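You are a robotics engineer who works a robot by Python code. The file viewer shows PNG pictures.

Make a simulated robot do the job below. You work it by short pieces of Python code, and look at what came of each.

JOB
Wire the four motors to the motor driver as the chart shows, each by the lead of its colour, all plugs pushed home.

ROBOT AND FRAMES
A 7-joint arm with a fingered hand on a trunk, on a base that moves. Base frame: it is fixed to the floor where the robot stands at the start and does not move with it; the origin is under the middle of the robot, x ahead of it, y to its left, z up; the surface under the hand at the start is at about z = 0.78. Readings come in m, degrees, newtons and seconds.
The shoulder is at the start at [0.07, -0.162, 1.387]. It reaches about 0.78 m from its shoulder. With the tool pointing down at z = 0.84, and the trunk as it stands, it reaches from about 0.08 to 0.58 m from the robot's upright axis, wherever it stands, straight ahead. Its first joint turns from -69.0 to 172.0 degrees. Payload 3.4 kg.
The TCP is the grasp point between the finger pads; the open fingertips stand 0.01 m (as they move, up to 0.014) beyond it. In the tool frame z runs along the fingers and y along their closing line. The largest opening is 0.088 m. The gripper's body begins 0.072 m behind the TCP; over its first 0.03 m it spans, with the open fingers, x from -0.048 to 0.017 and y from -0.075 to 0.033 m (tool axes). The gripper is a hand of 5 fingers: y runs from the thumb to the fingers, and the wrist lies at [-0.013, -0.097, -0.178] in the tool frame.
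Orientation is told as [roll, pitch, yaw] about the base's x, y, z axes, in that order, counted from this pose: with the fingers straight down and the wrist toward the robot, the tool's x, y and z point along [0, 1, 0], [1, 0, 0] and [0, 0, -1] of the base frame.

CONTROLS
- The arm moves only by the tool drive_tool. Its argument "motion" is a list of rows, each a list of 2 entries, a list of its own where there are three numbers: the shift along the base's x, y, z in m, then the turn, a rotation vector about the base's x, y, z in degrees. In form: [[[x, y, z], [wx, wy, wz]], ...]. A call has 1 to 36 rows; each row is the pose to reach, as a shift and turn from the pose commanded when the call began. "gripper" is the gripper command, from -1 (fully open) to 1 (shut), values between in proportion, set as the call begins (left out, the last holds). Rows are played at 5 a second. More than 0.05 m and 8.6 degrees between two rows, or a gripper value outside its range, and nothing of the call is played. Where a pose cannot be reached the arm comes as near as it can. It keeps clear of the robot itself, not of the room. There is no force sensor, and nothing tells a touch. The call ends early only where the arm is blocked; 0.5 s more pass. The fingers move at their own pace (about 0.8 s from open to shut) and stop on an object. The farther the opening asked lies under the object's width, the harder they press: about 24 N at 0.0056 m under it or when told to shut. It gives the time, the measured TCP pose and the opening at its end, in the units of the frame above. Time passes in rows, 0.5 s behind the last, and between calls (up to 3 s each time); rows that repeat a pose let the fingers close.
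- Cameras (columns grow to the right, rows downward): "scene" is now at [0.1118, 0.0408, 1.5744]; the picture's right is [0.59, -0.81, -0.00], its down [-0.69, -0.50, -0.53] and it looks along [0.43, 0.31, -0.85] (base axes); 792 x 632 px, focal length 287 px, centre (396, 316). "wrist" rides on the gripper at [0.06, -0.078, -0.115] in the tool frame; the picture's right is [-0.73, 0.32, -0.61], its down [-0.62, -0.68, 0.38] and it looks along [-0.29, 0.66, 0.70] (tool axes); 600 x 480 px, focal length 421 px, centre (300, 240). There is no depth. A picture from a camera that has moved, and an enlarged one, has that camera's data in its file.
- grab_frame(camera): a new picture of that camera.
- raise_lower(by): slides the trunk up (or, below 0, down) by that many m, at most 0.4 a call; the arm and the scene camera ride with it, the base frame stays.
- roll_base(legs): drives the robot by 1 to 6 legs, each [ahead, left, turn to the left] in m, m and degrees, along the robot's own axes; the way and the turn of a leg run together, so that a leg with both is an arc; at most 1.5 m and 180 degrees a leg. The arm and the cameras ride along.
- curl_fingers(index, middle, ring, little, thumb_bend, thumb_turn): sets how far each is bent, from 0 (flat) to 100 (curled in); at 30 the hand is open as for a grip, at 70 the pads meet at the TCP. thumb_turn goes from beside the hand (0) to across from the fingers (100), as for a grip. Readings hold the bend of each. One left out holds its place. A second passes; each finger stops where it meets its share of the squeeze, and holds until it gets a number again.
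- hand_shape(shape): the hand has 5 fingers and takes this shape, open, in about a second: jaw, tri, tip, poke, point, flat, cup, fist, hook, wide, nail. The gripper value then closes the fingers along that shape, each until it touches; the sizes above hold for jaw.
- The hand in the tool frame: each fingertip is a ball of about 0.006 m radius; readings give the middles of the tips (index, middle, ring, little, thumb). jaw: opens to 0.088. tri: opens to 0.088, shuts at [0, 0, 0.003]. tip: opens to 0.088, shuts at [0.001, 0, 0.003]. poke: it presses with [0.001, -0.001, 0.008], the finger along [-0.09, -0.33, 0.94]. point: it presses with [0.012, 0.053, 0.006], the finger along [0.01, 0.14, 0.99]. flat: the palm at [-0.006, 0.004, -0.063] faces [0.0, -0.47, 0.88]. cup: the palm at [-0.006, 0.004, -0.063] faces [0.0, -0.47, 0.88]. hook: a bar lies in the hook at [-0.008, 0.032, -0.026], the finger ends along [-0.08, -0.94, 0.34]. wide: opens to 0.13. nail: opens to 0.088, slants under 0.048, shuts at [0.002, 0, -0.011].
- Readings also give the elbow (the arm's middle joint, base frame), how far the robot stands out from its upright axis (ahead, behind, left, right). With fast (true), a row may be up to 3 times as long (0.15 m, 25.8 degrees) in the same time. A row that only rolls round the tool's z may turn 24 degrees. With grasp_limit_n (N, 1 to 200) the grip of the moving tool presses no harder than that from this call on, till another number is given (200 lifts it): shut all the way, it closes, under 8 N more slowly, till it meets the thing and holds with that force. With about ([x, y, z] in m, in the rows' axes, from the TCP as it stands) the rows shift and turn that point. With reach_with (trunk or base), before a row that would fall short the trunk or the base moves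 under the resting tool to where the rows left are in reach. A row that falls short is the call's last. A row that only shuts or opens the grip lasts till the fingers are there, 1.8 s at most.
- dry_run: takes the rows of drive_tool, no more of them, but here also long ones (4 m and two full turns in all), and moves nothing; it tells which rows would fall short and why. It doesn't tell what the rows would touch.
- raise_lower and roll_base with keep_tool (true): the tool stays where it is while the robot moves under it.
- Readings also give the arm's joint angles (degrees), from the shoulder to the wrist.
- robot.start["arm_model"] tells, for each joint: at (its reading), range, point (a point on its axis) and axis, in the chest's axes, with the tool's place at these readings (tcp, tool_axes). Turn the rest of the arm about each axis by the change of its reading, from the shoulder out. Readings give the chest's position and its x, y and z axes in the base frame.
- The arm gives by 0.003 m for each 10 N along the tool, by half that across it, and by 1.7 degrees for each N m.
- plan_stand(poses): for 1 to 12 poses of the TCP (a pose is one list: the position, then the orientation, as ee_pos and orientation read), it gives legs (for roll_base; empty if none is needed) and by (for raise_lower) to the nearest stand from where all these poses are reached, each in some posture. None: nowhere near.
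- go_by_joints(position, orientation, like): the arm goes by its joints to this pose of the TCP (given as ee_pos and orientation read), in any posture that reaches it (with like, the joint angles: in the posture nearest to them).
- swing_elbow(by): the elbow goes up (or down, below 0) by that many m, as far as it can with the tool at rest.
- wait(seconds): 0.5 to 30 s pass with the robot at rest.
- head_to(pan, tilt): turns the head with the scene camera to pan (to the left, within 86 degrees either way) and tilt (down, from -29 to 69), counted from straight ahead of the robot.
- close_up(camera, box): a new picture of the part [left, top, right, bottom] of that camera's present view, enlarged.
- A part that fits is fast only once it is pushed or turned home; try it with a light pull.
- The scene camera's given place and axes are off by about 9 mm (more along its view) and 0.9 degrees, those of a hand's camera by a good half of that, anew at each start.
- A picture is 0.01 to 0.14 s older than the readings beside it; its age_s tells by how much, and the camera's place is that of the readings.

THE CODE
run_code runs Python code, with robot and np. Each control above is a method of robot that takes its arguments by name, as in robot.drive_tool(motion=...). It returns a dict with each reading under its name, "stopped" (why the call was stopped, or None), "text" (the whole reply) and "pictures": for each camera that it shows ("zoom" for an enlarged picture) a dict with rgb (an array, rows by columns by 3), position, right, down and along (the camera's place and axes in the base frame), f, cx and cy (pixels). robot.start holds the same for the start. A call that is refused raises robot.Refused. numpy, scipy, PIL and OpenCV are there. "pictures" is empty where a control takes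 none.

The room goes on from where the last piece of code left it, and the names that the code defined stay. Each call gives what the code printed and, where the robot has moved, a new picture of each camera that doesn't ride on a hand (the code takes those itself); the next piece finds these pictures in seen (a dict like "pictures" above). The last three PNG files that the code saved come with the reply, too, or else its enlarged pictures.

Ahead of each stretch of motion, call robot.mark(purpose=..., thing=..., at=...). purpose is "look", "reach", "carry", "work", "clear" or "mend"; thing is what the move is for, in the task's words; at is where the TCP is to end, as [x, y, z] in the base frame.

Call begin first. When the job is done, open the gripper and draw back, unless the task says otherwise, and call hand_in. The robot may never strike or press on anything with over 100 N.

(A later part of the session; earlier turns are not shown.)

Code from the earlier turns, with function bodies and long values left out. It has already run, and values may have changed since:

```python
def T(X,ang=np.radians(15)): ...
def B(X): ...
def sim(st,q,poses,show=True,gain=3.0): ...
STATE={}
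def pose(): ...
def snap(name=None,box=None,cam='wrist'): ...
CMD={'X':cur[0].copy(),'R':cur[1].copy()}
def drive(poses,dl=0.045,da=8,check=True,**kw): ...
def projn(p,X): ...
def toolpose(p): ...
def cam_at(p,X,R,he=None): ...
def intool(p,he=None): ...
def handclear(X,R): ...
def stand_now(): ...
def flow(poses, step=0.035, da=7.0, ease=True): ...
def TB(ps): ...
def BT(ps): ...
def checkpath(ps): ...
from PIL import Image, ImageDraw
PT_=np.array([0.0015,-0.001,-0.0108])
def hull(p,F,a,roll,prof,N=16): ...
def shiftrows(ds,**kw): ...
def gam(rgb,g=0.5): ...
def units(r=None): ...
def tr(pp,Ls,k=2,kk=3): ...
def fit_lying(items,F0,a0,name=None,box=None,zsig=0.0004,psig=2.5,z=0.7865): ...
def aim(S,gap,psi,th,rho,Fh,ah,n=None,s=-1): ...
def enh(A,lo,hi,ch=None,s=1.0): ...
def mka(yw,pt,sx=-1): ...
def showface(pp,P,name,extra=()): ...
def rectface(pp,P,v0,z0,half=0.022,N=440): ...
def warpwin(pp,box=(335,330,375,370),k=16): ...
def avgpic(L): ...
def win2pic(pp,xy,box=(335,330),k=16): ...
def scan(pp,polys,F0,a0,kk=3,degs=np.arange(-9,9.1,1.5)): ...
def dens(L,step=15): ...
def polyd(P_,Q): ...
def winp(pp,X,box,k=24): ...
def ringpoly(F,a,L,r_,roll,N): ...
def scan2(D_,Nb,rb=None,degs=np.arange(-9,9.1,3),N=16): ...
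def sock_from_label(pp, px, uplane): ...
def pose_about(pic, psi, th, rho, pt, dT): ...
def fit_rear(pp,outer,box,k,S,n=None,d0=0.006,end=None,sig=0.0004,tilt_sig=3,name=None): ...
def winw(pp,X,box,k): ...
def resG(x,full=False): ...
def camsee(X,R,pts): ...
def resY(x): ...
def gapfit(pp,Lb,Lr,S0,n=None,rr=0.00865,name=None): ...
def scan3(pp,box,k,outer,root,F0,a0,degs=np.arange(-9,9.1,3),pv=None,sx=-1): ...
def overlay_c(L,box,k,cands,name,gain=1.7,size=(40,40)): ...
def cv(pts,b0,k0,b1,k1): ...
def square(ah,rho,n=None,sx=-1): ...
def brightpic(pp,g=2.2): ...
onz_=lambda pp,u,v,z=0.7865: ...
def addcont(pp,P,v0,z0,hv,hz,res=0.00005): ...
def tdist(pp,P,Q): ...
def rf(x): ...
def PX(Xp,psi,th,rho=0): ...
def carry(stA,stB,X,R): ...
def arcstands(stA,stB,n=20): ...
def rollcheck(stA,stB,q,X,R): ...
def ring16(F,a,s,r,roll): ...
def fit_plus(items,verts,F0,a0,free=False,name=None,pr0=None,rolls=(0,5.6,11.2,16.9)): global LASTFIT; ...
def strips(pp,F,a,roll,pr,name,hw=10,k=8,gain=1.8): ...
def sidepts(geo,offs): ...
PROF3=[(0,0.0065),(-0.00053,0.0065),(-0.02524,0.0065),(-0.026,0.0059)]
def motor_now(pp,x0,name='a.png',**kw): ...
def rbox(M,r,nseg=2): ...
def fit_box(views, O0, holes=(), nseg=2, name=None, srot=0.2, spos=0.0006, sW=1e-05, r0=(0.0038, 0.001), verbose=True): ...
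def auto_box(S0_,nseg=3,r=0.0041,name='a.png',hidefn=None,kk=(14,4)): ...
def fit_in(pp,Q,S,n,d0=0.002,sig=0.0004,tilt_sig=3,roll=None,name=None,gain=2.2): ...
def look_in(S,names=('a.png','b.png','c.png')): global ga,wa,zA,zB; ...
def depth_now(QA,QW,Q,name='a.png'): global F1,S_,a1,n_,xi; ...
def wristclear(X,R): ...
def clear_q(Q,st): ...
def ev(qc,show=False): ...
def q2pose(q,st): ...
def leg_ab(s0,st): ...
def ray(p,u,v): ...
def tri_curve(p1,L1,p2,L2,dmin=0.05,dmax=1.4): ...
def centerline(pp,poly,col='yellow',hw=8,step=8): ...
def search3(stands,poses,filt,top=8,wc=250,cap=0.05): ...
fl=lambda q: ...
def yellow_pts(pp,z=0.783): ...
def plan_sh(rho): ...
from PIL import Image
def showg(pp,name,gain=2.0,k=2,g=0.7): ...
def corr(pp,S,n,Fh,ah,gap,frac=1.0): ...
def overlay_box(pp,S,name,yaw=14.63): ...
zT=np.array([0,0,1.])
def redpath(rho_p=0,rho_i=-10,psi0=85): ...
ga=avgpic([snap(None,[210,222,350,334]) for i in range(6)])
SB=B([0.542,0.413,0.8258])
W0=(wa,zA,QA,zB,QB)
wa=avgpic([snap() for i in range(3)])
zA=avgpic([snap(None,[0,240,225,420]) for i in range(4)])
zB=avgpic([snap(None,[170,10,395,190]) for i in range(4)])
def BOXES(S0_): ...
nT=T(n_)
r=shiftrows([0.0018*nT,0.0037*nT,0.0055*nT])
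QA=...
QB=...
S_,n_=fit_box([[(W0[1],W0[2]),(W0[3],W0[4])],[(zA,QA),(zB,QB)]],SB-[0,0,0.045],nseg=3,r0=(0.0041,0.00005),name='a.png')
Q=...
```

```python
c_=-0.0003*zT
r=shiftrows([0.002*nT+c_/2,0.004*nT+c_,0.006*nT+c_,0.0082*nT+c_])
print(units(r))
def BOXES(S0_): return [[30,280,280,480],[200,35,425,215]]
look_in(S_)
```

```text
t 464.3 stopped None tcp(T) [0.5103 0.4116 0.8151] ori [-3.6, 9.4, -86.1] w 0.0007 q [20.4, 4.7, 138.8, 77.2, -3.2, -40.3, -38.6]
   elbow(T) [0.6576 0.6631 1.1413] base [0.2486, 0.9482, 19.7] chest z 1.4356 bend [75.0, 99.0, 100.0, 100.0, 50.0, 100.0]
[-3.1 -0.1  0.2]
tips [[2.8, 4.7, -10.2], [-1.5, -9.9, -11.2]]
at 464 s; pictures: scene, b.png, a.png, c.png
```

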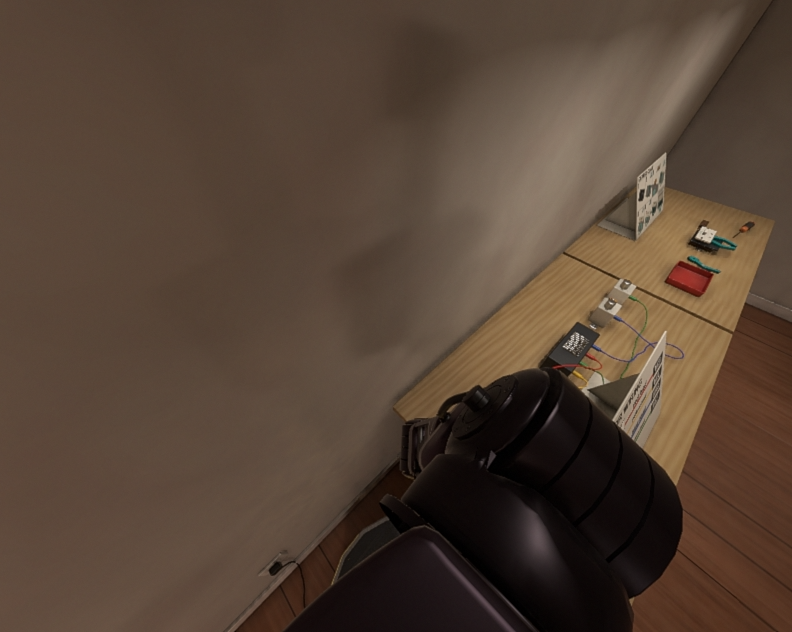

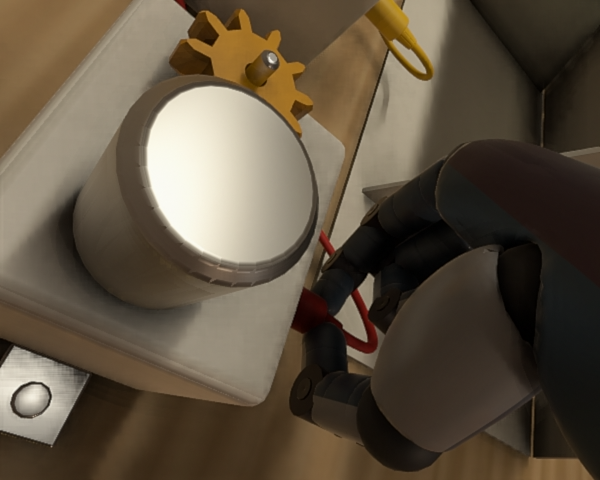

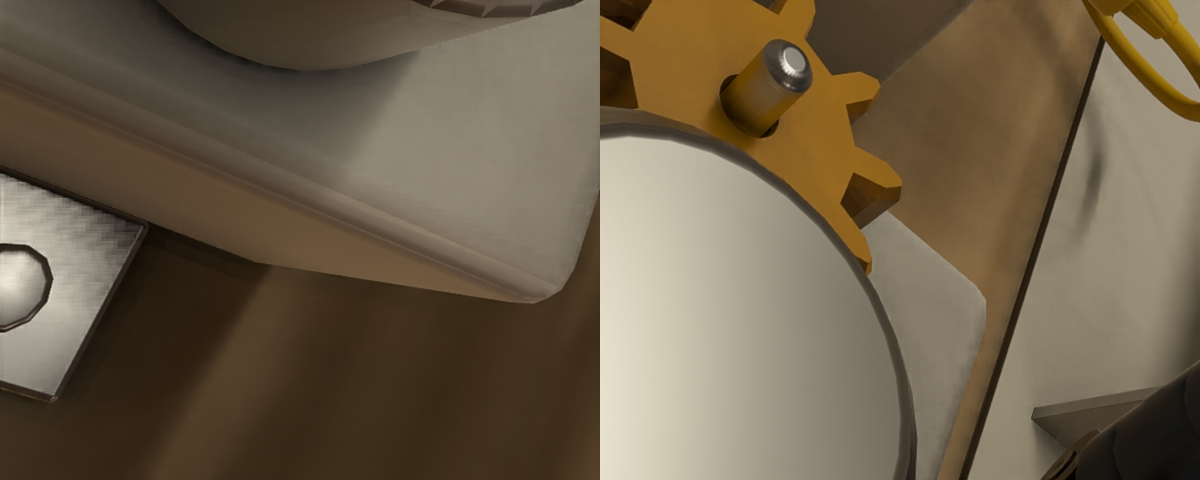

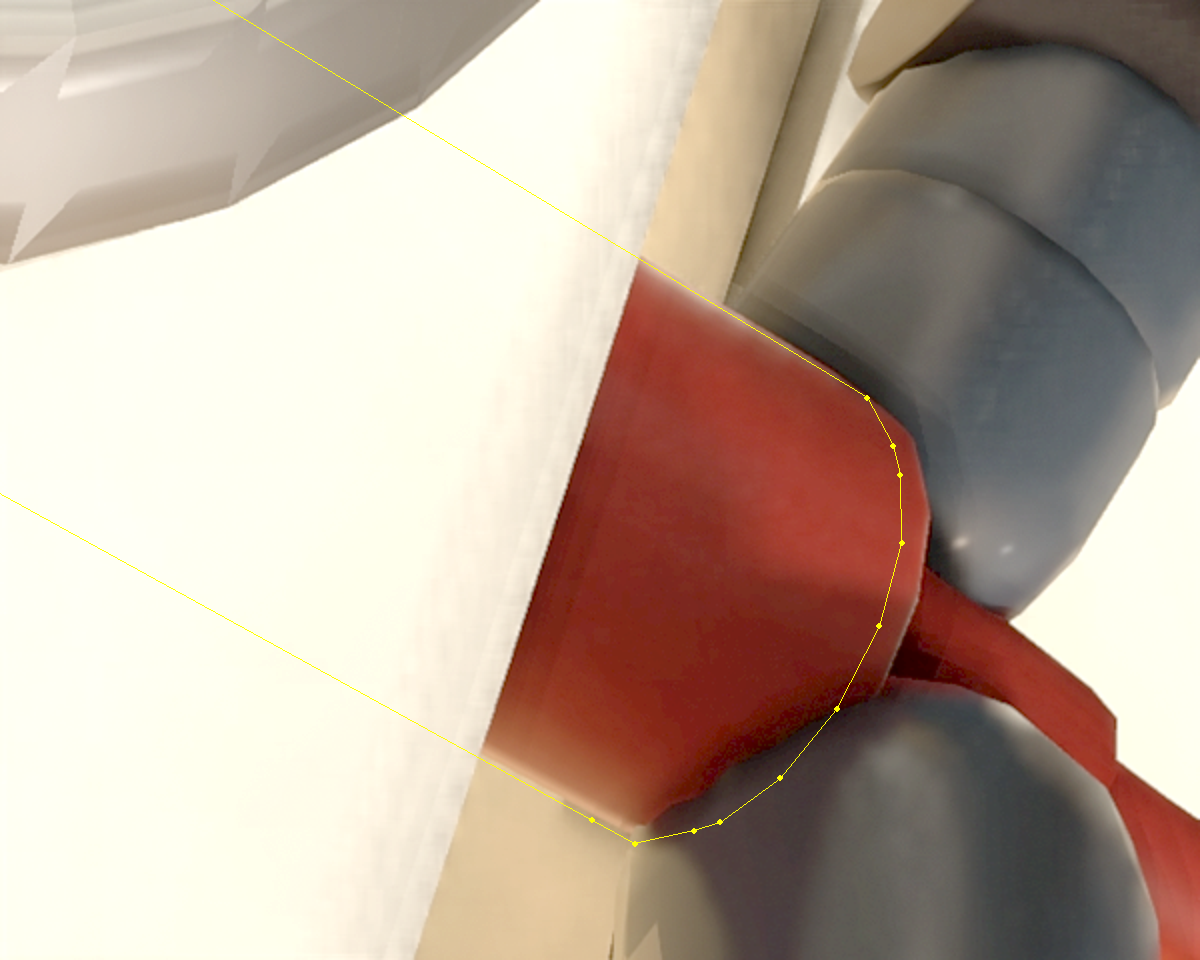

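```python
QA=tr(zA,[[(152,224),(250,260)],[(256,262),(270,264)],[(420,287),(528,303)],[(536,302),(556,293)],[(561,288),(572,270)],[(576,260),(597,196)]],k=1)
QB=tr(zB,[[(292,214),(372,282)],[(376,286),(382,295)],[(384,300),(387,310)],[(387,314),(385,326)],[(382,336),(339,474)]],k=1)
S_,n_=fit_box([[(W0[1],W0[2]),(W0[3],W0[4])],[(zA,QA),(zB,QB)]],SB-[0,0,0.045],nseg=3,r0=(0.0041,0.00005),name='a.png')
Q=np.vstack([tr(ga,[[(740,313),(865,391)],[(884,406),(910,437)],[(918,455),(928,515)],[(927,535),(920,588)],[(913,610),(888,672)]]),np.linspace([645,258],[725,304],10)/2,np.linspace([485,751],[630,828],25)/2])
F1,a1,xi=fit_in(ga,Q,S_,n_,d0=0.008,tilt_sig=1,name='b.png')
```

```text
cost 5.8 socket [0.543  0.4124 0.8263] yaw 14.65 r 4.09 dims [-0.  0.  0.] cam turn [-0.07  0.07 -0.04] [array([ 0.2, -0.8,  0.5])]
cost 4.1 depth/left/up [ 9.1 -0.  -0. ] yaw/pitch [-0.1 -0.2] rear in hand [  5.6  -3.8 -10.7] roll -5.4
at 464 s; pictures: a.png, b.png
```

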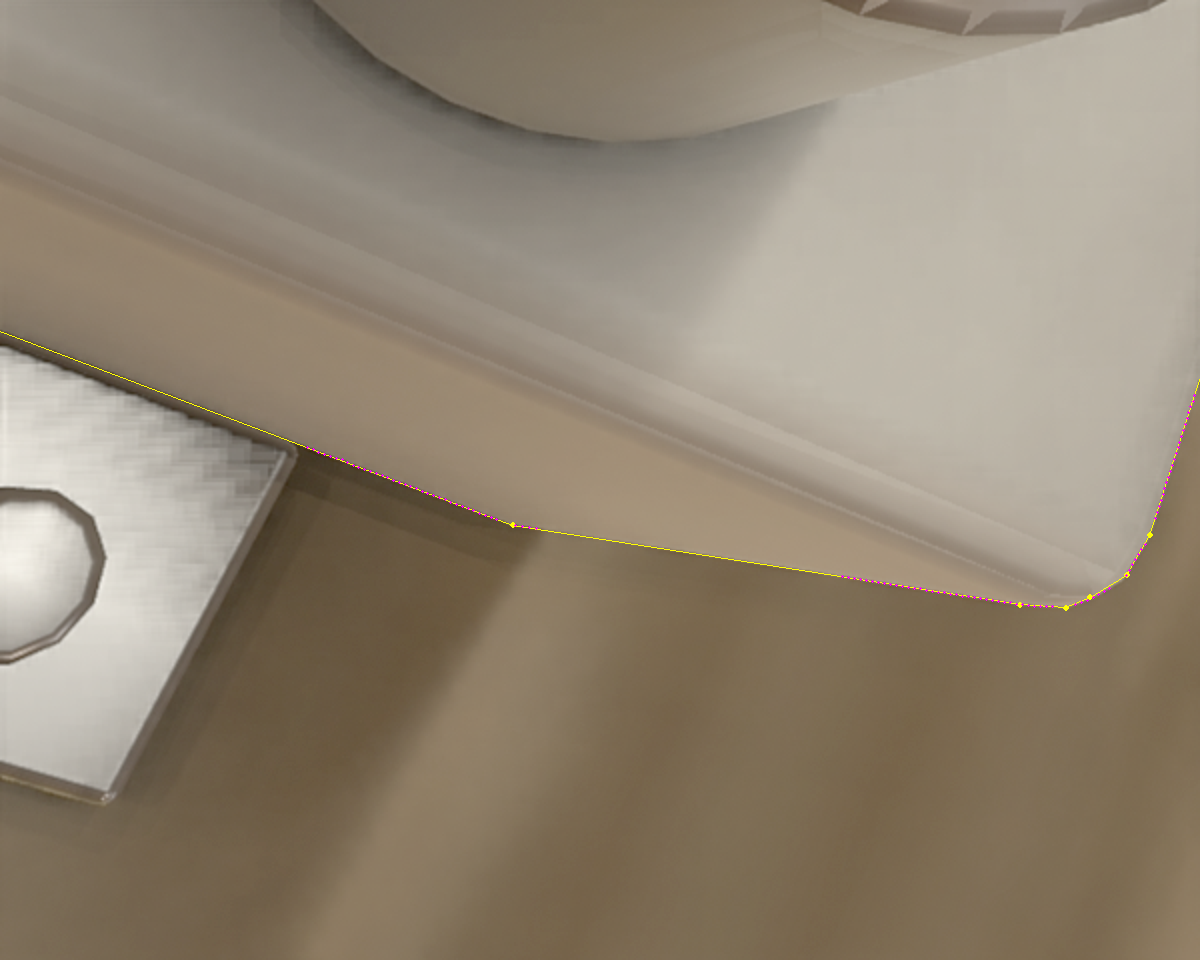

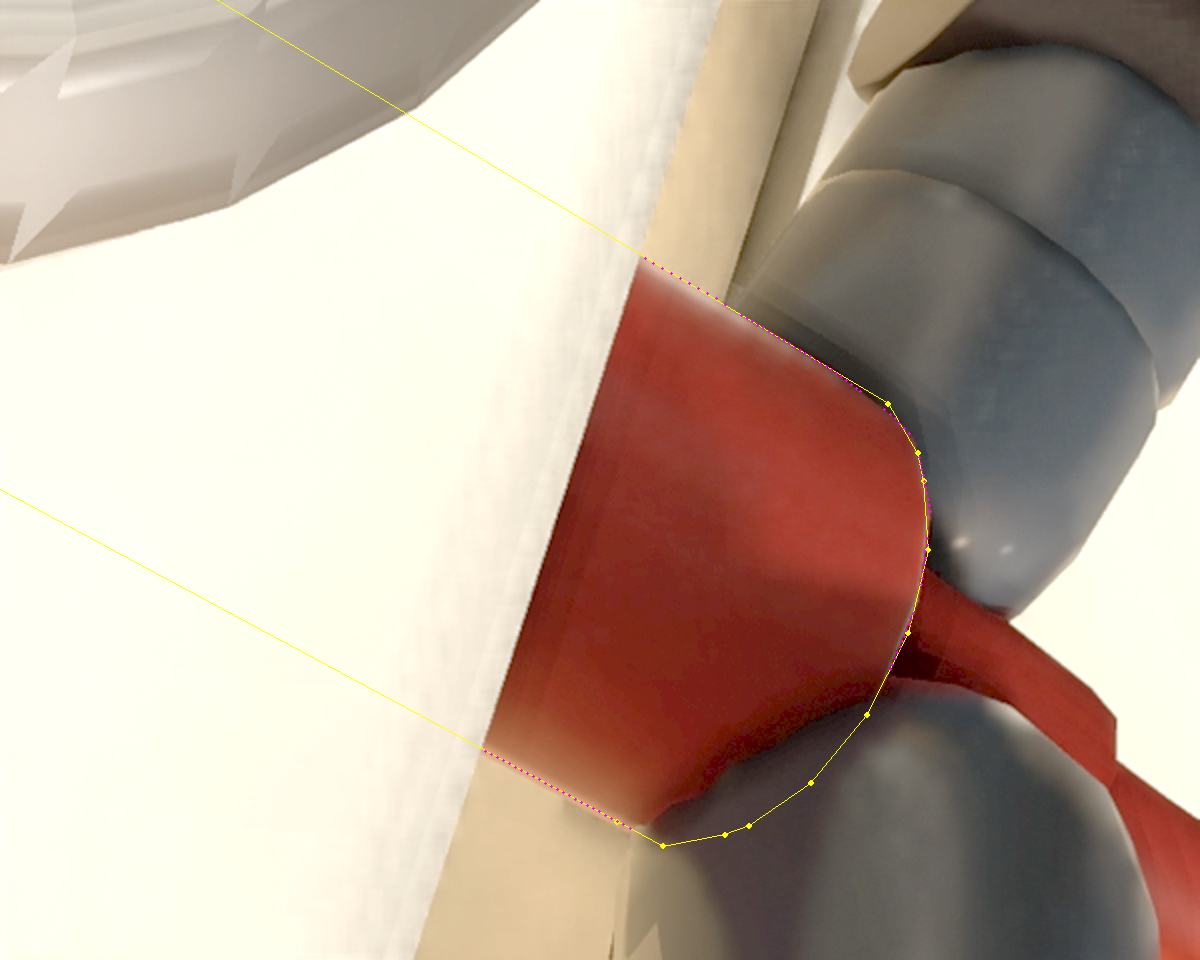

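```python
r=shiftrows([0.0016*nT,0.0032*nT])
print(units(r))
look_in(S_)
```

```text
t 465.0 stopped None tcp(T) [0.5126 0.4127 0.816 ] ori [-3.8, 9.3, -86.2] w 0.0003 q [20.8, 4.8, 138.7, 77.3, -3.6, -40.0, -38.5]
   elbow(T) [0.6627 0.6615 1.1404] base [0.2486, 0.9482, 19.7] chest z 1.4345 bend [75.0, 99.0, 100.0, 100.0, 50.0, 100.0]
[-4.2 -0.   0.3]
tips [[2.8, 4.7, -10.2], [-0.9, -9.6, -12.5]]
at 465 s; pictures: scene, b.png, a.png, c.png
```

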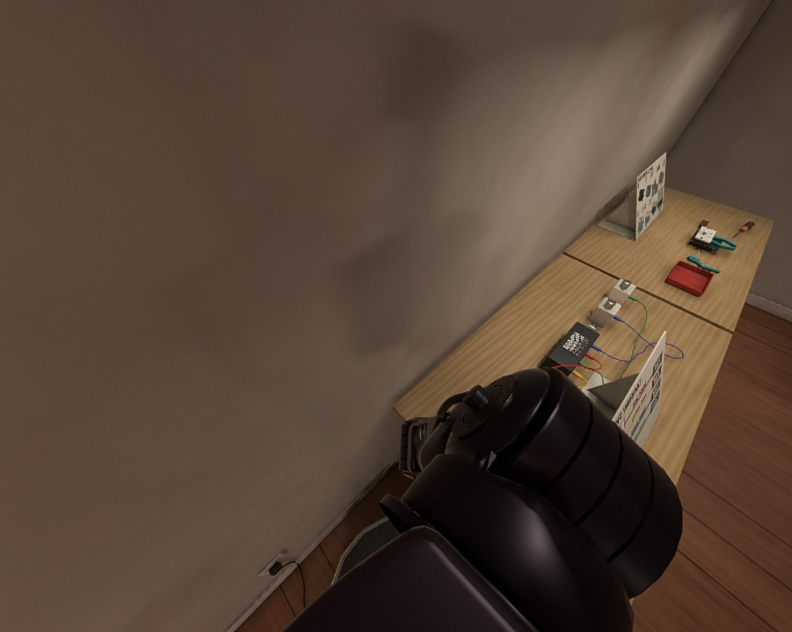

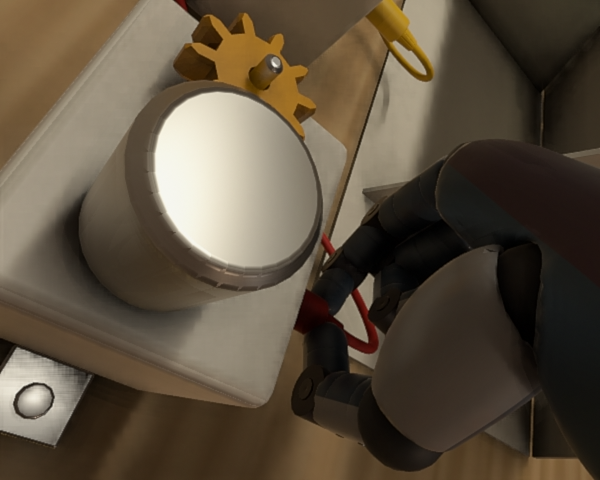

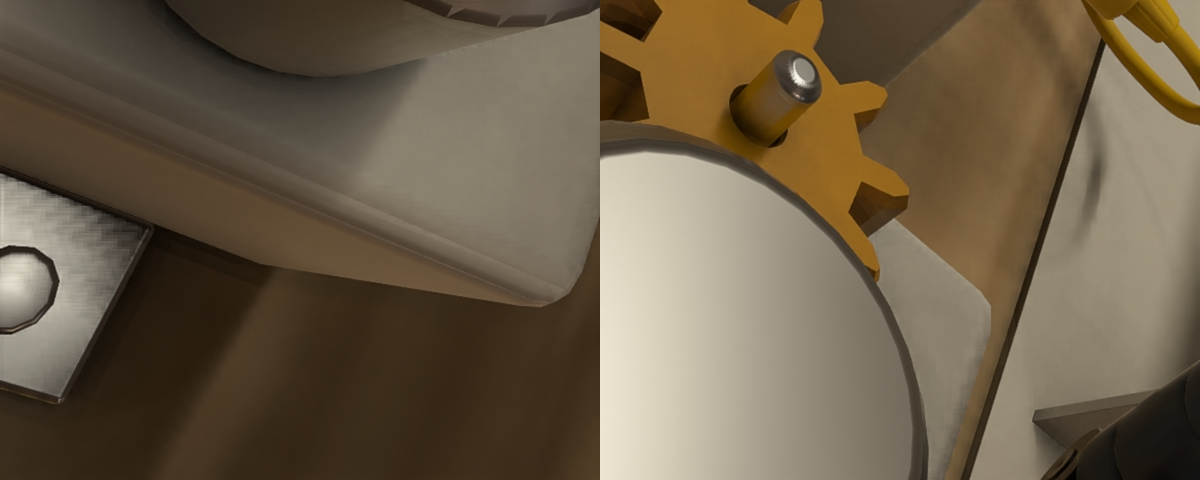

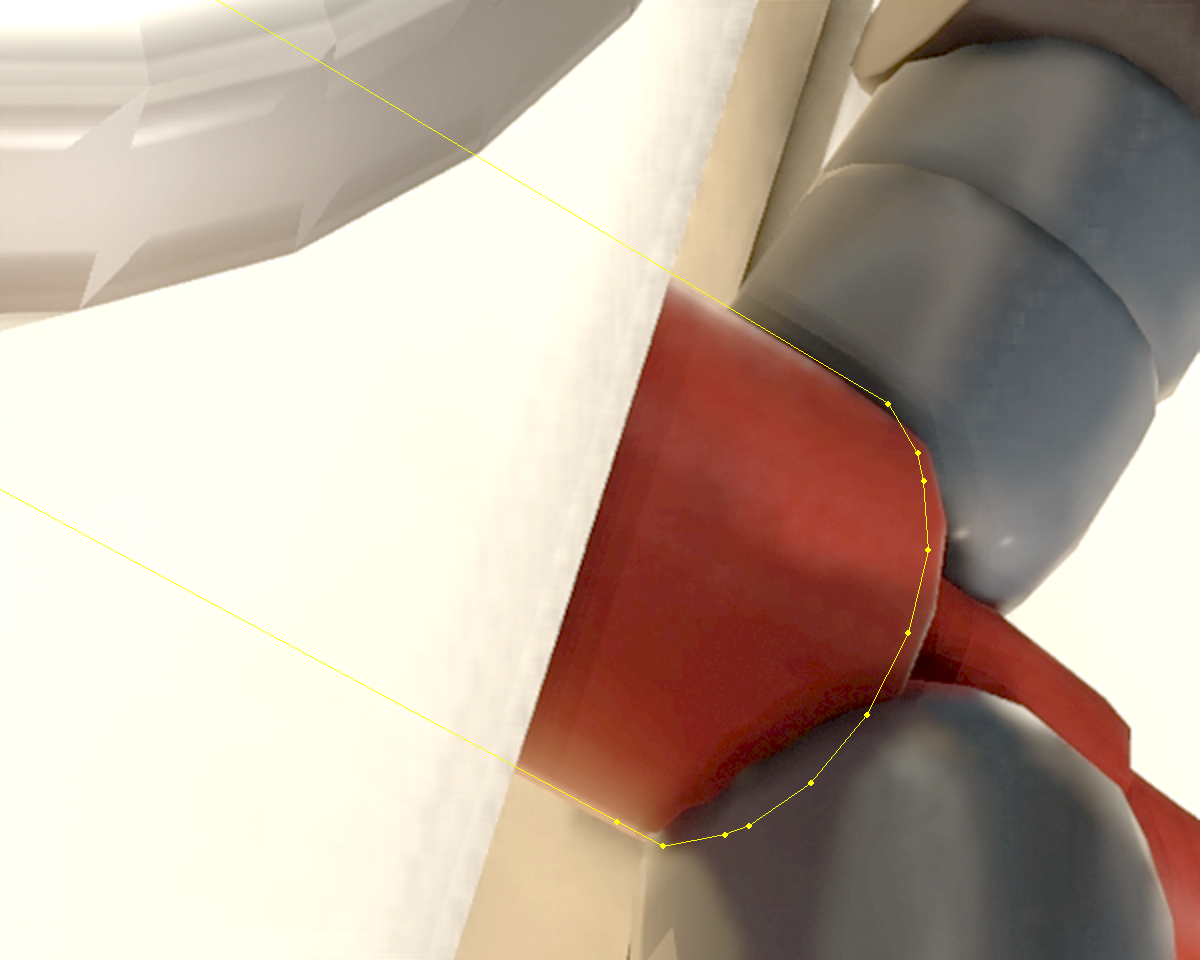

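```python
QA=tr(zA,[[(157,226),(255,262)],[(261,264),(274,266)],[(430,290),(537,306)],[(545,305),(565,296)],[(570,291),(580,273)],[(584,263),(597,222)]],k=1)
QB=tr(zB,[[(298,220),(377,287)],[(381,291),(387,300)],[(389,305),(392,315)],[(392,319),(390,331)],[(387,341),(347,474)]],k=1)
S_,n_=fit_box([[(W0[1],W0[2]),(W0[3],W0[4])],[(zA,QA),(zB,QB)]],SB-[0,0,0.045],nseg=3,r0=(0.0041,0.00005))
Q=np.vstack([tr(ga,[[(745,319),(880,402)],[(900,416),(926,447)],[(934,465),(944,525)],[(943,545),(936,598)],[(929,620),(906,680)]]),np.linspace([675,276],[735,313],8)/2,np.linspace([520,774],[640,838],20)/2])
F1,a1,xi=fit_in(ga,Q,S_,n_,d0=0.008,tilt_sig=1)
SBf=S_.copy()
Xn,Rn=BT([pose()])[0]; Pn=Xn+Rn@PT_; print(Pn)
for end in [([0.48,0.50,0.93],-10,5,-20),([0.47,0.48,0.93],-10,8,-22),([0.46,0.50,0.92],-15,10,-25),([0.49,0.48,0.95],-10,5,-25)]:
    ex=[PX(Pn+[-0.008,0,0.025],-10.8,-3,-10),PX(Pn+[-0.015,0.025,0.06],-10.8,-1,-14),PX(*end)]
    o=sim(stand_now(),STATE['joint angles'],ex,show=False,gain=2); print(end,o[0].round(),np.round(o[1],3),[min(handclear(*p_).values()) for p_ in ex], 'cam',(ex[-1][0]+ex[-1][1]@[0.06,-0.078,-0.115]).round(3))
```

```text
cost 6.6 socket [0.5434 0.4133 0.8267] yaw 14.65 r 4.09 dims [ 0.  0. -0.] cam turn [-0.12  0.05 -0.  ] [array([ 0.6, -0.1,  0.9])]
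cost 4.5 depth/left/up [ 8.9 -0.4  0. ] yaw/pitch [-0.3  0.4] rear in hand [  4.7  -3.4 -10.1] roll 6.1
[0.5146 0.4115 0.8267]
([0.48, 0.5, 0.93], -10, 5, -20) [ 19.  -6. 142. 111.   6. -81. -36.] [0.    0.042 0.002] [24, 45, 54] cam [0.535 0.526 1.059]
([0.47, 0.48, 0.93], -10, 8, -22) [ 15.  -1. 141. 106.   6. -81. -34.] [0.    0.032 0.03 ] [24, 45, 31] cam [0.518 0.502 1.062]
([0.46, 0.5, 0.92], -15, 10, -25) [ 15.  -2. 145. 104.   7. -81. -31.] [0.    0.036 0.036] [24, 45, 43] cam [0.504 0.511 1.055]
([0.49, 0.48, 0.95], -10, 5, -25) [ 20.   1. 139. 112.  -3. -81. -35.] [0.    0.025 0.063] [24, 45, 35] cam [0.543 0.495 1.081]
at 465 s; pictures: none, as the robot has not moved
```

```python
for end in [([0.47,0.50,0.91],-10,3,-10),([0.46,0.51,0.90],-12,3,-12),([0.46,0.50,0.91],-20,0,-12),([0.46,0.52,0.90],-10,3,-16),([0.45,0.52,0.91],-15,0,-12)]:
    ex=[PX(Pn+[-0.008,0,0.025],-10.8,-3,-10),PX(Pn+[-0.02,0.03,0.055],-10.8,-1,-10),PX(*end)]
    o=sim(stand_now(),STATE['joint angles'],ex,show=False,gain=4); print(end,o[0].round(),np.round(o[1],3),[min(handclear(*p_).values()) for p_ in ex], 'cam',(ex[-1][0]+ex[-1][1]@[0.06,-0.078,-0.115]).round(3))
    X,R=TB([ex[-1]])[0]; p=cam_at(wa,X,R,None)
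    print('   ',projn(p,np.array([B([0.53,v,0.826]) for v in (0.413,0.263,0.07,0.02,-0.02,-0.07,-0.26,-0.41)])).round().tolist())
```

```text
([0.47, 0.5, 0.91], -10, 3, -10) [ 17. -14. 138. 108.  17. -65. -35.] [8.629 0.051 0.   ] [24, 51, 57] cam [0.532 0.547 1.029]
    [[190.0, 144.0], [276.0, -12.0], [341.0, -128.0], [353.0, -149.0], [361.0, -165.0], [371.0, -183.0], [401.0, -236.0], [418.0, -267.0]]
([0.46, 0.51, 0.9], -12, 3, -12) [ 16. -14. 140. 105.  16. -65. -34.] [7.341 0.051 0.   ] [24, 51, 61] cam [0.523 0.551 1.021]
    [[183.0, 104.0], [270.0, -59.0], [337.0, -183.0], [350.0, -206.0], [359.0, -223.0], [369.0, -242.0], [400.0, -300.0], [419.0, -334.0]]
([0.46, 0.5, 0.91], -20, 0, -12) [ 20. -10. 141. 108.   7. -64. -28.] [5.798 0.051 0.   ] [24, 51, 52] cam [0.533 0.53  1.028]
    [[137.0, 121.0], [212.0, -75.0], [272.0, -231.0], [284.0, -261.0], [292.0, -283.0], [302.0, -308.0], [331.0, -384.0], [348.0, -429.0]]
([0.46, 0.52, 0.9], -10, 3, -16) [ 15. -14. 139. 106.  14. -69. -34.] [7.725 0.051 0.   ] [24, 51, 67] cam [0.52  0.555 1.024]
    [[207.0, 78.0], [302.0, -85.0], [378.0, -216.0], [393.0, -241.0], [403.0, -259.0], [416.0, -280.0], [453.0, -344.0], [475.0, -383.0]]
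([0.45, 0.52, 0.91], -15, 0, -12) [ 17. -15. 141. 109.  13. -65. -32.] [6.371 0.051 0.   ] [24, 51, 65] cam [0.52  0.557 1.028]
    [[153.0, 78.0], [240.0, -88.0], [308.0, -217.0], [321.0, -242.0], [331.0, -259.0], [341.0, -280.0], [374.0, -342.0], [393.0, -378.0]]
at 465 s; pictures: none, as the robot has not moved
```

```python
endp=PX([0.47,0.505,0.915],-10,3,-10)
robot.mark(purpose='clear',thing='red plug at BASE',at=[float(v) for v in TB([endp])[0][0]])
r=shiftrows([-0.005*nT,-0.0102*nT]); print(units(r))
Xn,Rn=BT([(CMD['X'],CMD['R'])])[0]; Pn=Xn+Rn@PT_; print(Pn)
ex=[(Xn+[-0.001,0,0.001],Rn),(Xn+[-0.002,0,0.004],Rn),(Xn+[-0.004,0.001,0.012],Rn),(Xn+[-0.008,0.005,0.025],Rn),(Xn+[-0.013,0.016,0.040],Rn)]
ps=TB(ex); checkpath(ps)
r=drive(ps,dl=0.049,da=8.5,gripper=0.3,grasp_limit_n=200)
w1=snap('b.png')
ps=flow(TB([endp]),0.03,6); checkpath(ps)
r=drive(ps,dl=0.049,da=8.5,gripper=-1)
snap(); wa=avgpic([snap() for i in range(3)]); showg(wa,'a.png',1.3)
```

```text
t 465.6 stopped None tcp(T) [0.5105 0.4127 0.815 ] ori [-3.3, 9.6, -86.0] w 0.0009 q [19.7, 4.7, 138.6, 76.9, -2.5, -40.8, -38.5]
   elbow(T) [0.6558 0.6601 1.1375] base [0.2488, 0.9482, 19.8] chest z 1.4351 bend [75.0, 99.0, 100.0, 100.0, 50.0, 100.0]
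[-0.1  0.3  0. ]
[0.5124 0.4095 0.8258]
5 rows; end q [ 22.   2. 139.  90.  -2. -50. -39.] margin 8 armclear 0.046 err 0.0000 {'cam': 43, 'bar': 49, 'little': 48, 'palm': 16, 'fing': 18}
t 467.2 stopped None tcp(T) [0.4962 0.4293 0.8564] ori [-3.5, 9.5, -86.0] w 0.0315 q [22.4, 1.1, 139.1, 91.4, -0.7, -50.9, -40.1]
   elbow(T) [0.6674 0.6821 1.1405] base [0.2487, 0.9482, 19.7] chest z 1.4348 bend [66.0, 93.0, 95.0, 97.0, 47.0, 100.0]
6 rows; end q [ 21. -10. 145. 109.  16. -67. -42.] margin 2 armclear 0.054 err 0.0000 {'cam': 90, 'bar': 99, 'little': 58, 'palm': 49, 'fing': 43}
t 469.5 stopped None tcp(T) [0.4684 0.5072 0.9055] ori [2.8, 9.9, -84.9] w 0.0816 q [21.9, -9.2, 147.3, 109.6, 16.6, -68.1, -45.0]
   elbow(T) [0.6556 0.7431 1.1429] base [0.2487, 0.9482, 19.7] chest z 1.4353 bend [31.0, 93.0, 95.0, 97.0, 30.0, 97.0]
at 470 s; pictures: scene, b.png, a.png
```

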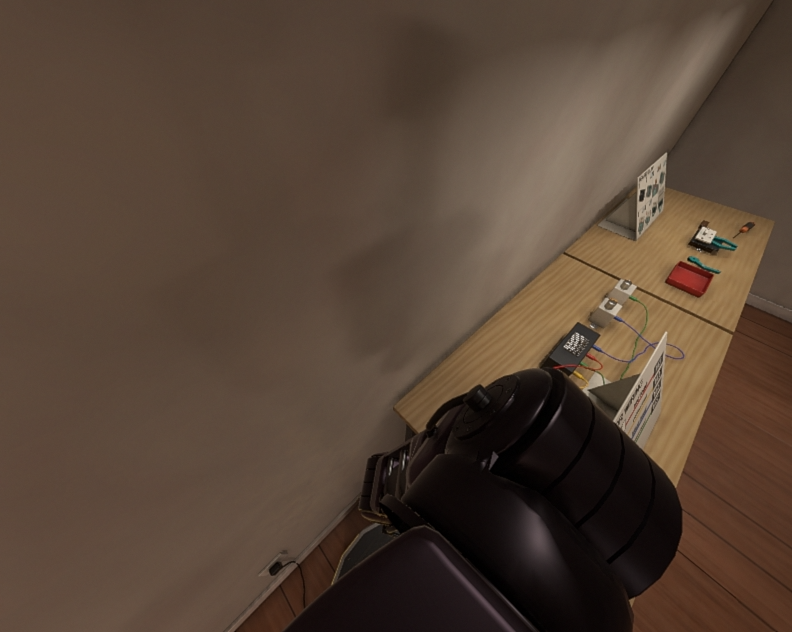

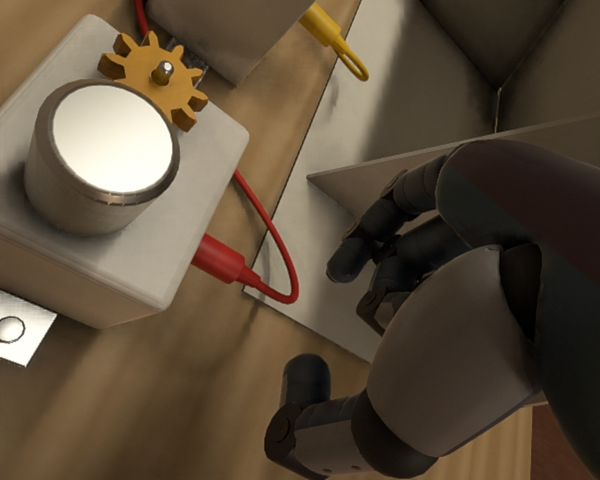

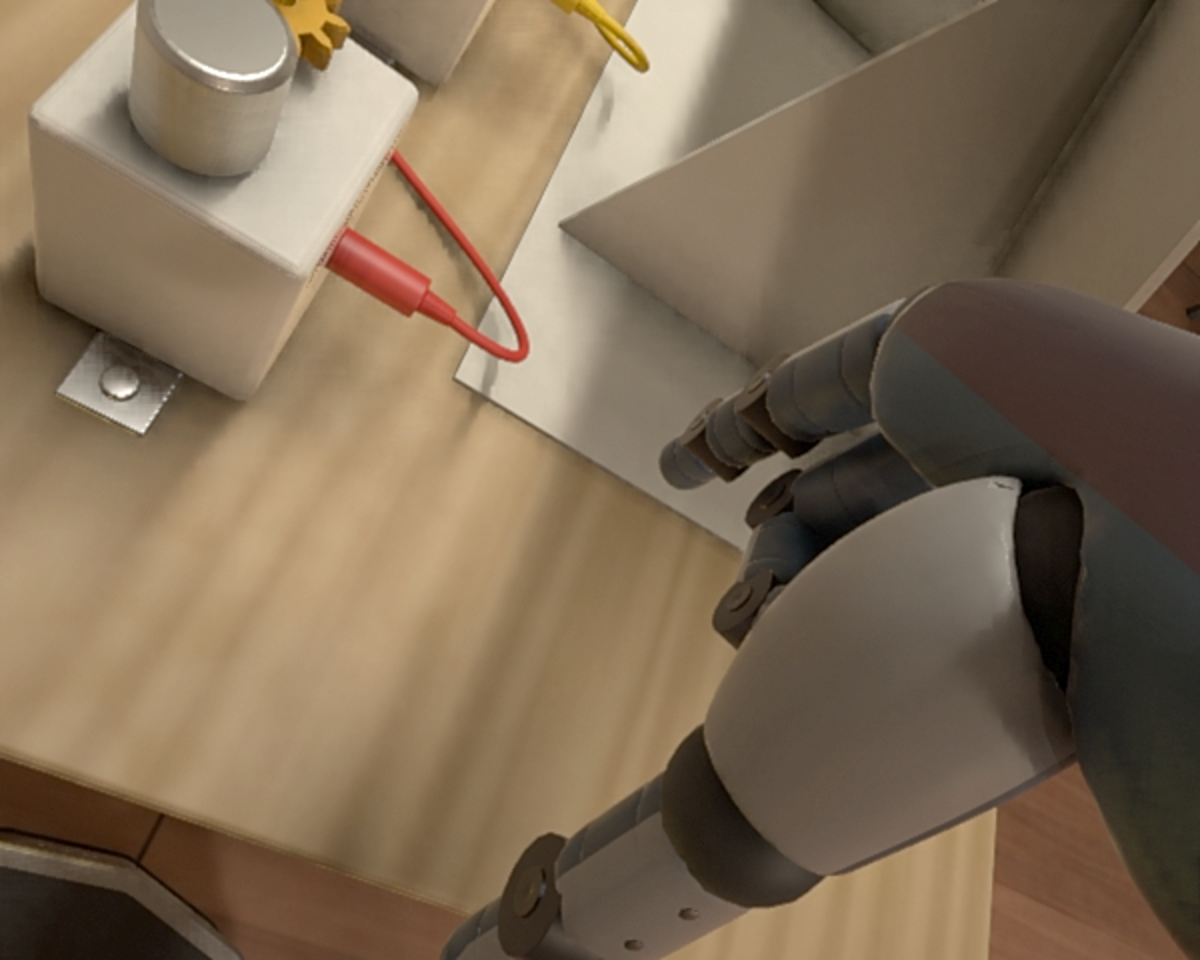

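```python
c1=avgpic([snap(None,[135,90,235,170]) for i in range(6)]); showg(c1,'a.png',1.3)
c2=avgpic([snap(None,[520,305,652,410],'scene') for i in range(6)]); Image.fromarray(np.array(gam(c2['rgb'],0.75))).resize((1584,1264),Image.BICUBIC).save('b.png')
c3=avgpic([snap(None,[565,255,697,360],'scene') for i in range(6)]); Image.fromarray(np.array(gam(c3['rgb'],0.75))).resize((1584,1264),Image.BICUBIC).save('c.png')
```

```text
at 476 s; pictures: a.png, b.png, c.png
```

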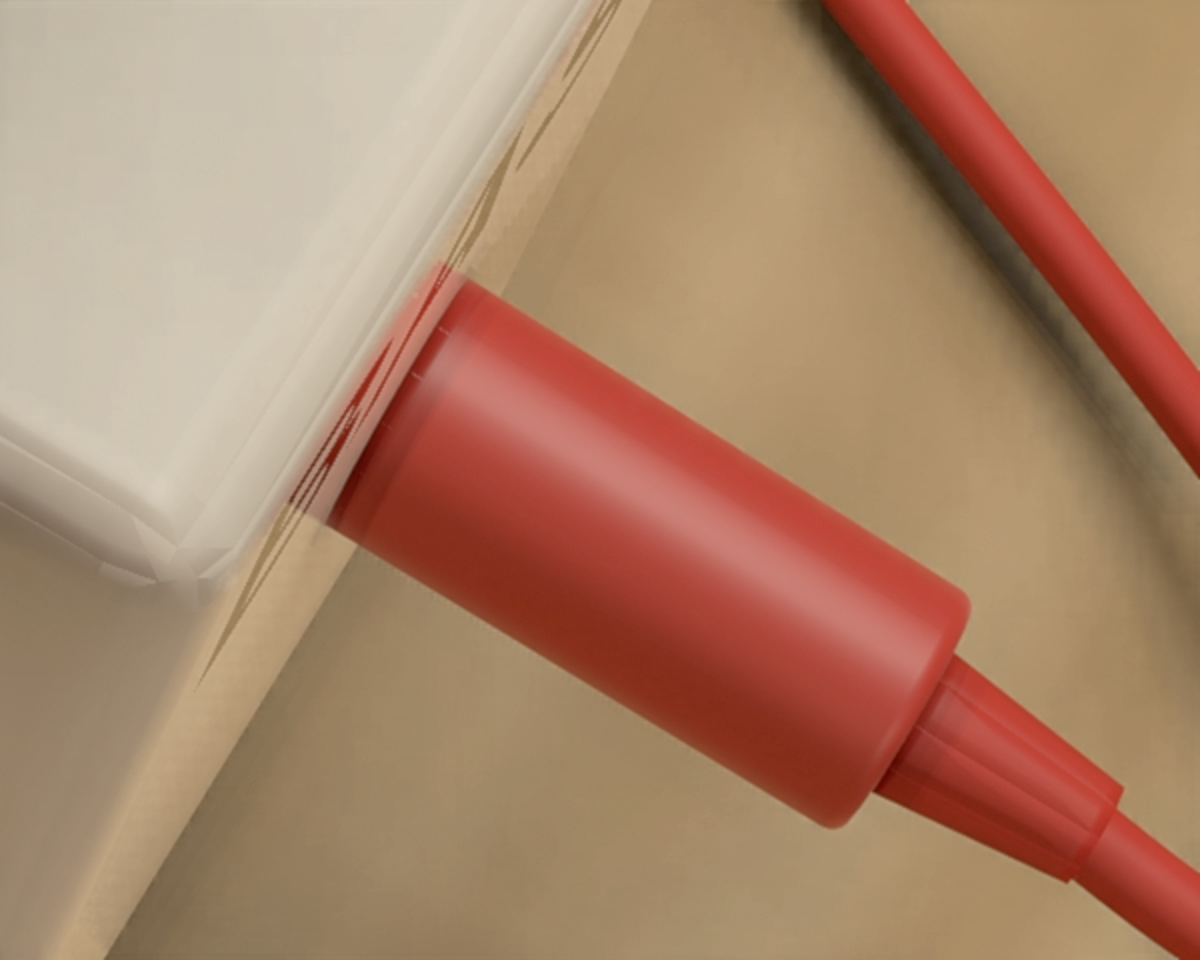

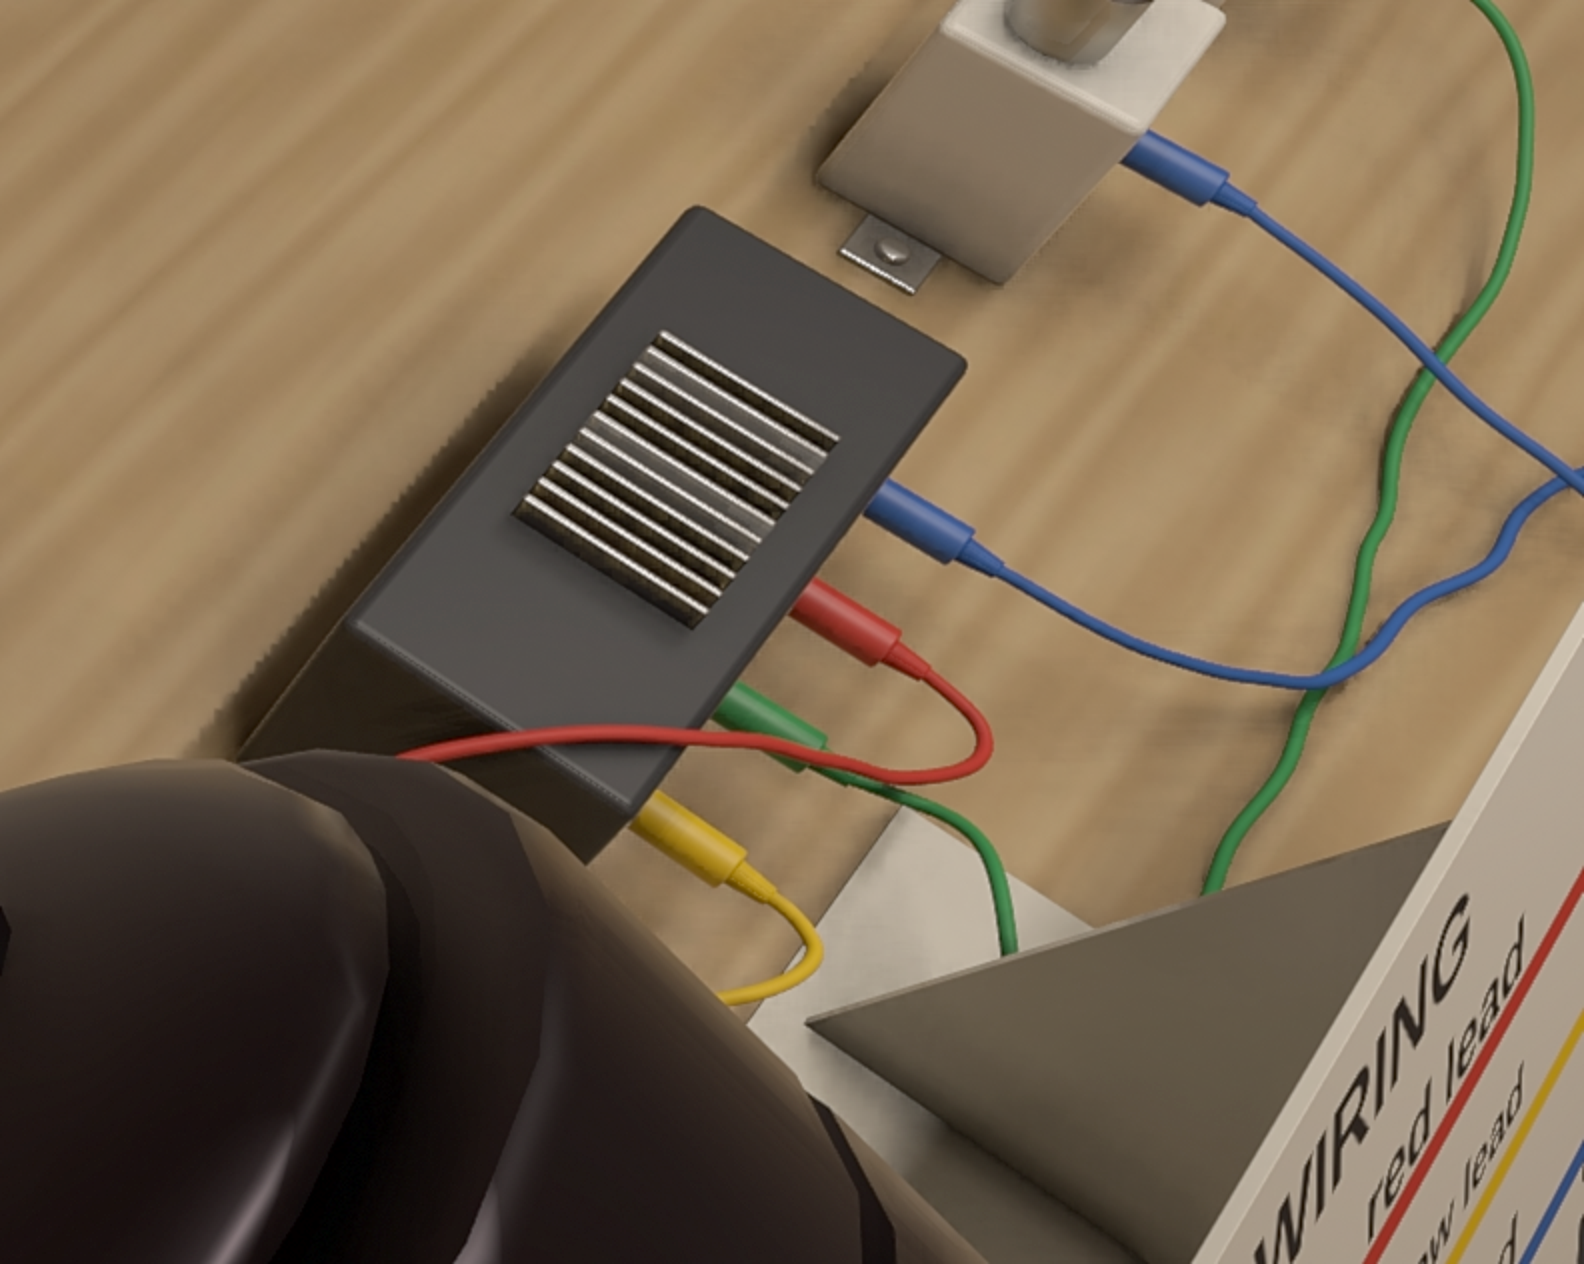

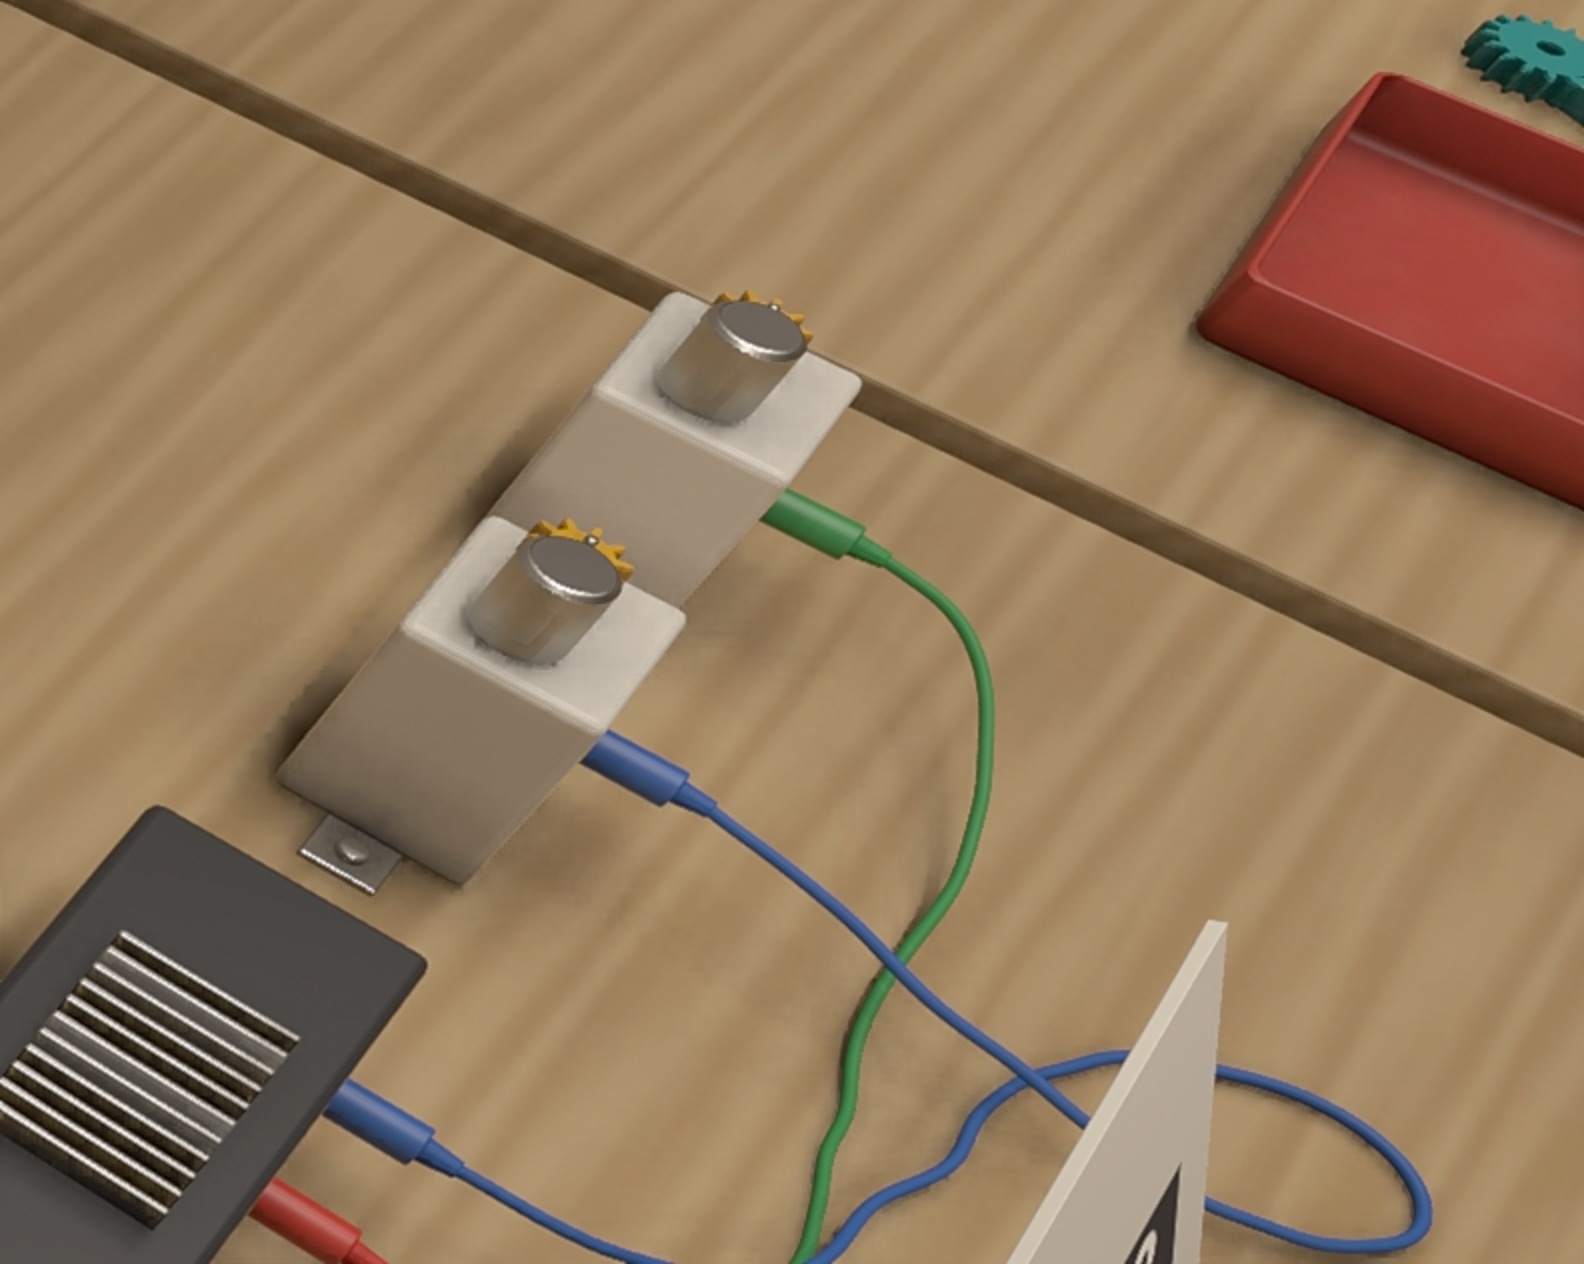

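```python
def hz(p,u,v,z):
    d=np.array(p['along'])+np.array(p['right'])*(u-p['cx'])/p['f']+np.array(p['down'])*(v-p['cy'])/p['f']; o=np.array(p['position']); return T(o+d*(z-o[2])/d[2])
# boot ends and the top front edge of each box, same picture
e0,e1=hz(c2,967/2,366/2,0.856),hz(c2,632/2,806/2,0.856); print(e0,e1)
for nm,uv in dict(M4=(1001,571),M3=(926,672),M2=(849,778),M1=(773,895)).items():
    P=hz(c2,uv[0]/2,uv[1]/2,0.826); uf=np.interp(P[1],[e0[1],e1[1]],[e0[0],e1[0]]); print(nm,P.round(4),'boot end before the face mm',round((uf-P[0])*1e3,1))
for nm,uv,ed in (('ELBOW',(714,808),((686,620),(604,732))),('CLAW',(889,558),((861,383),(786,486)))):
    P=hz(c3,uv[0]/2,uv[1]/2,0.826); E=[hz(c3,a/2,b/2,0.856) for a,b in ed]; print(nm,P.round(4),round((np.mean([e[0] for e in E])-P[0])*1e3,1))
# SHOULDER, in the hand camera's last pictures
q=dict(w1); Xt,Rt=toolpose(w1)
im=Image.fromarray(np.array(gam(w1['rgb'],0.7))).crop([270,0,390,96]).resize((1200,960),Image.BICUBIC); d=ImageDraw.Draw(im)
Ss=SBf+B([0,-0.150,0]); H=(hull(intool(w1),Rt.T@(Ss-Xt),Rt.T@n_,0,PROF3)-[270,0])*10; d.line([tuple(h) for h in H]+[tuple(H[0])],fill='red'); im.save('a.png')
w2=avgpic([snap() for i in range(3)]); s2=avgpic([snap(None,[520,305,652,410],'scene') for i in range(6)])
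Image.fromarray(np.clip(np.abs(w2['rgb'].astype(float)-wa['rgb'])*4,0,255).astype(np.uint8)).save('b.png')
Image.fromarray(np.clip(np.abs(s2['rgb'].astype(float)-c2['rgb'])*4,0,255).astype(np.uint8)).save('c.png')
print('chart foot corner',onz_(wa,455/2,378/2,0.783))
```

```text
[ 0.5434 -0.0865  0.856 ] [0.5439 0.1146 0.856 ]
M4 [ 0.5057 -0.0565  0.826 ] boot end before the face mm 37.7
M3 [ 0.5063 -0.0089  0.826 ] boot end before the face mm 37.3
M2 [0.5065 0.0385 0.826 ] boot end before the face mm 37.2
M1 [0.5052 0.0867 0.826 ] boot end before the face mm 38.6
ELBOW [ 0.5069 -0.2427  0.826 ] 36.6
CLAW [ 0.5076 -0.3909  0.826 ] 36.6
chart foot corner [0.4884 0.4024 0.783 ]
at 479 s; pictures: a.png, b.png, c.png
```

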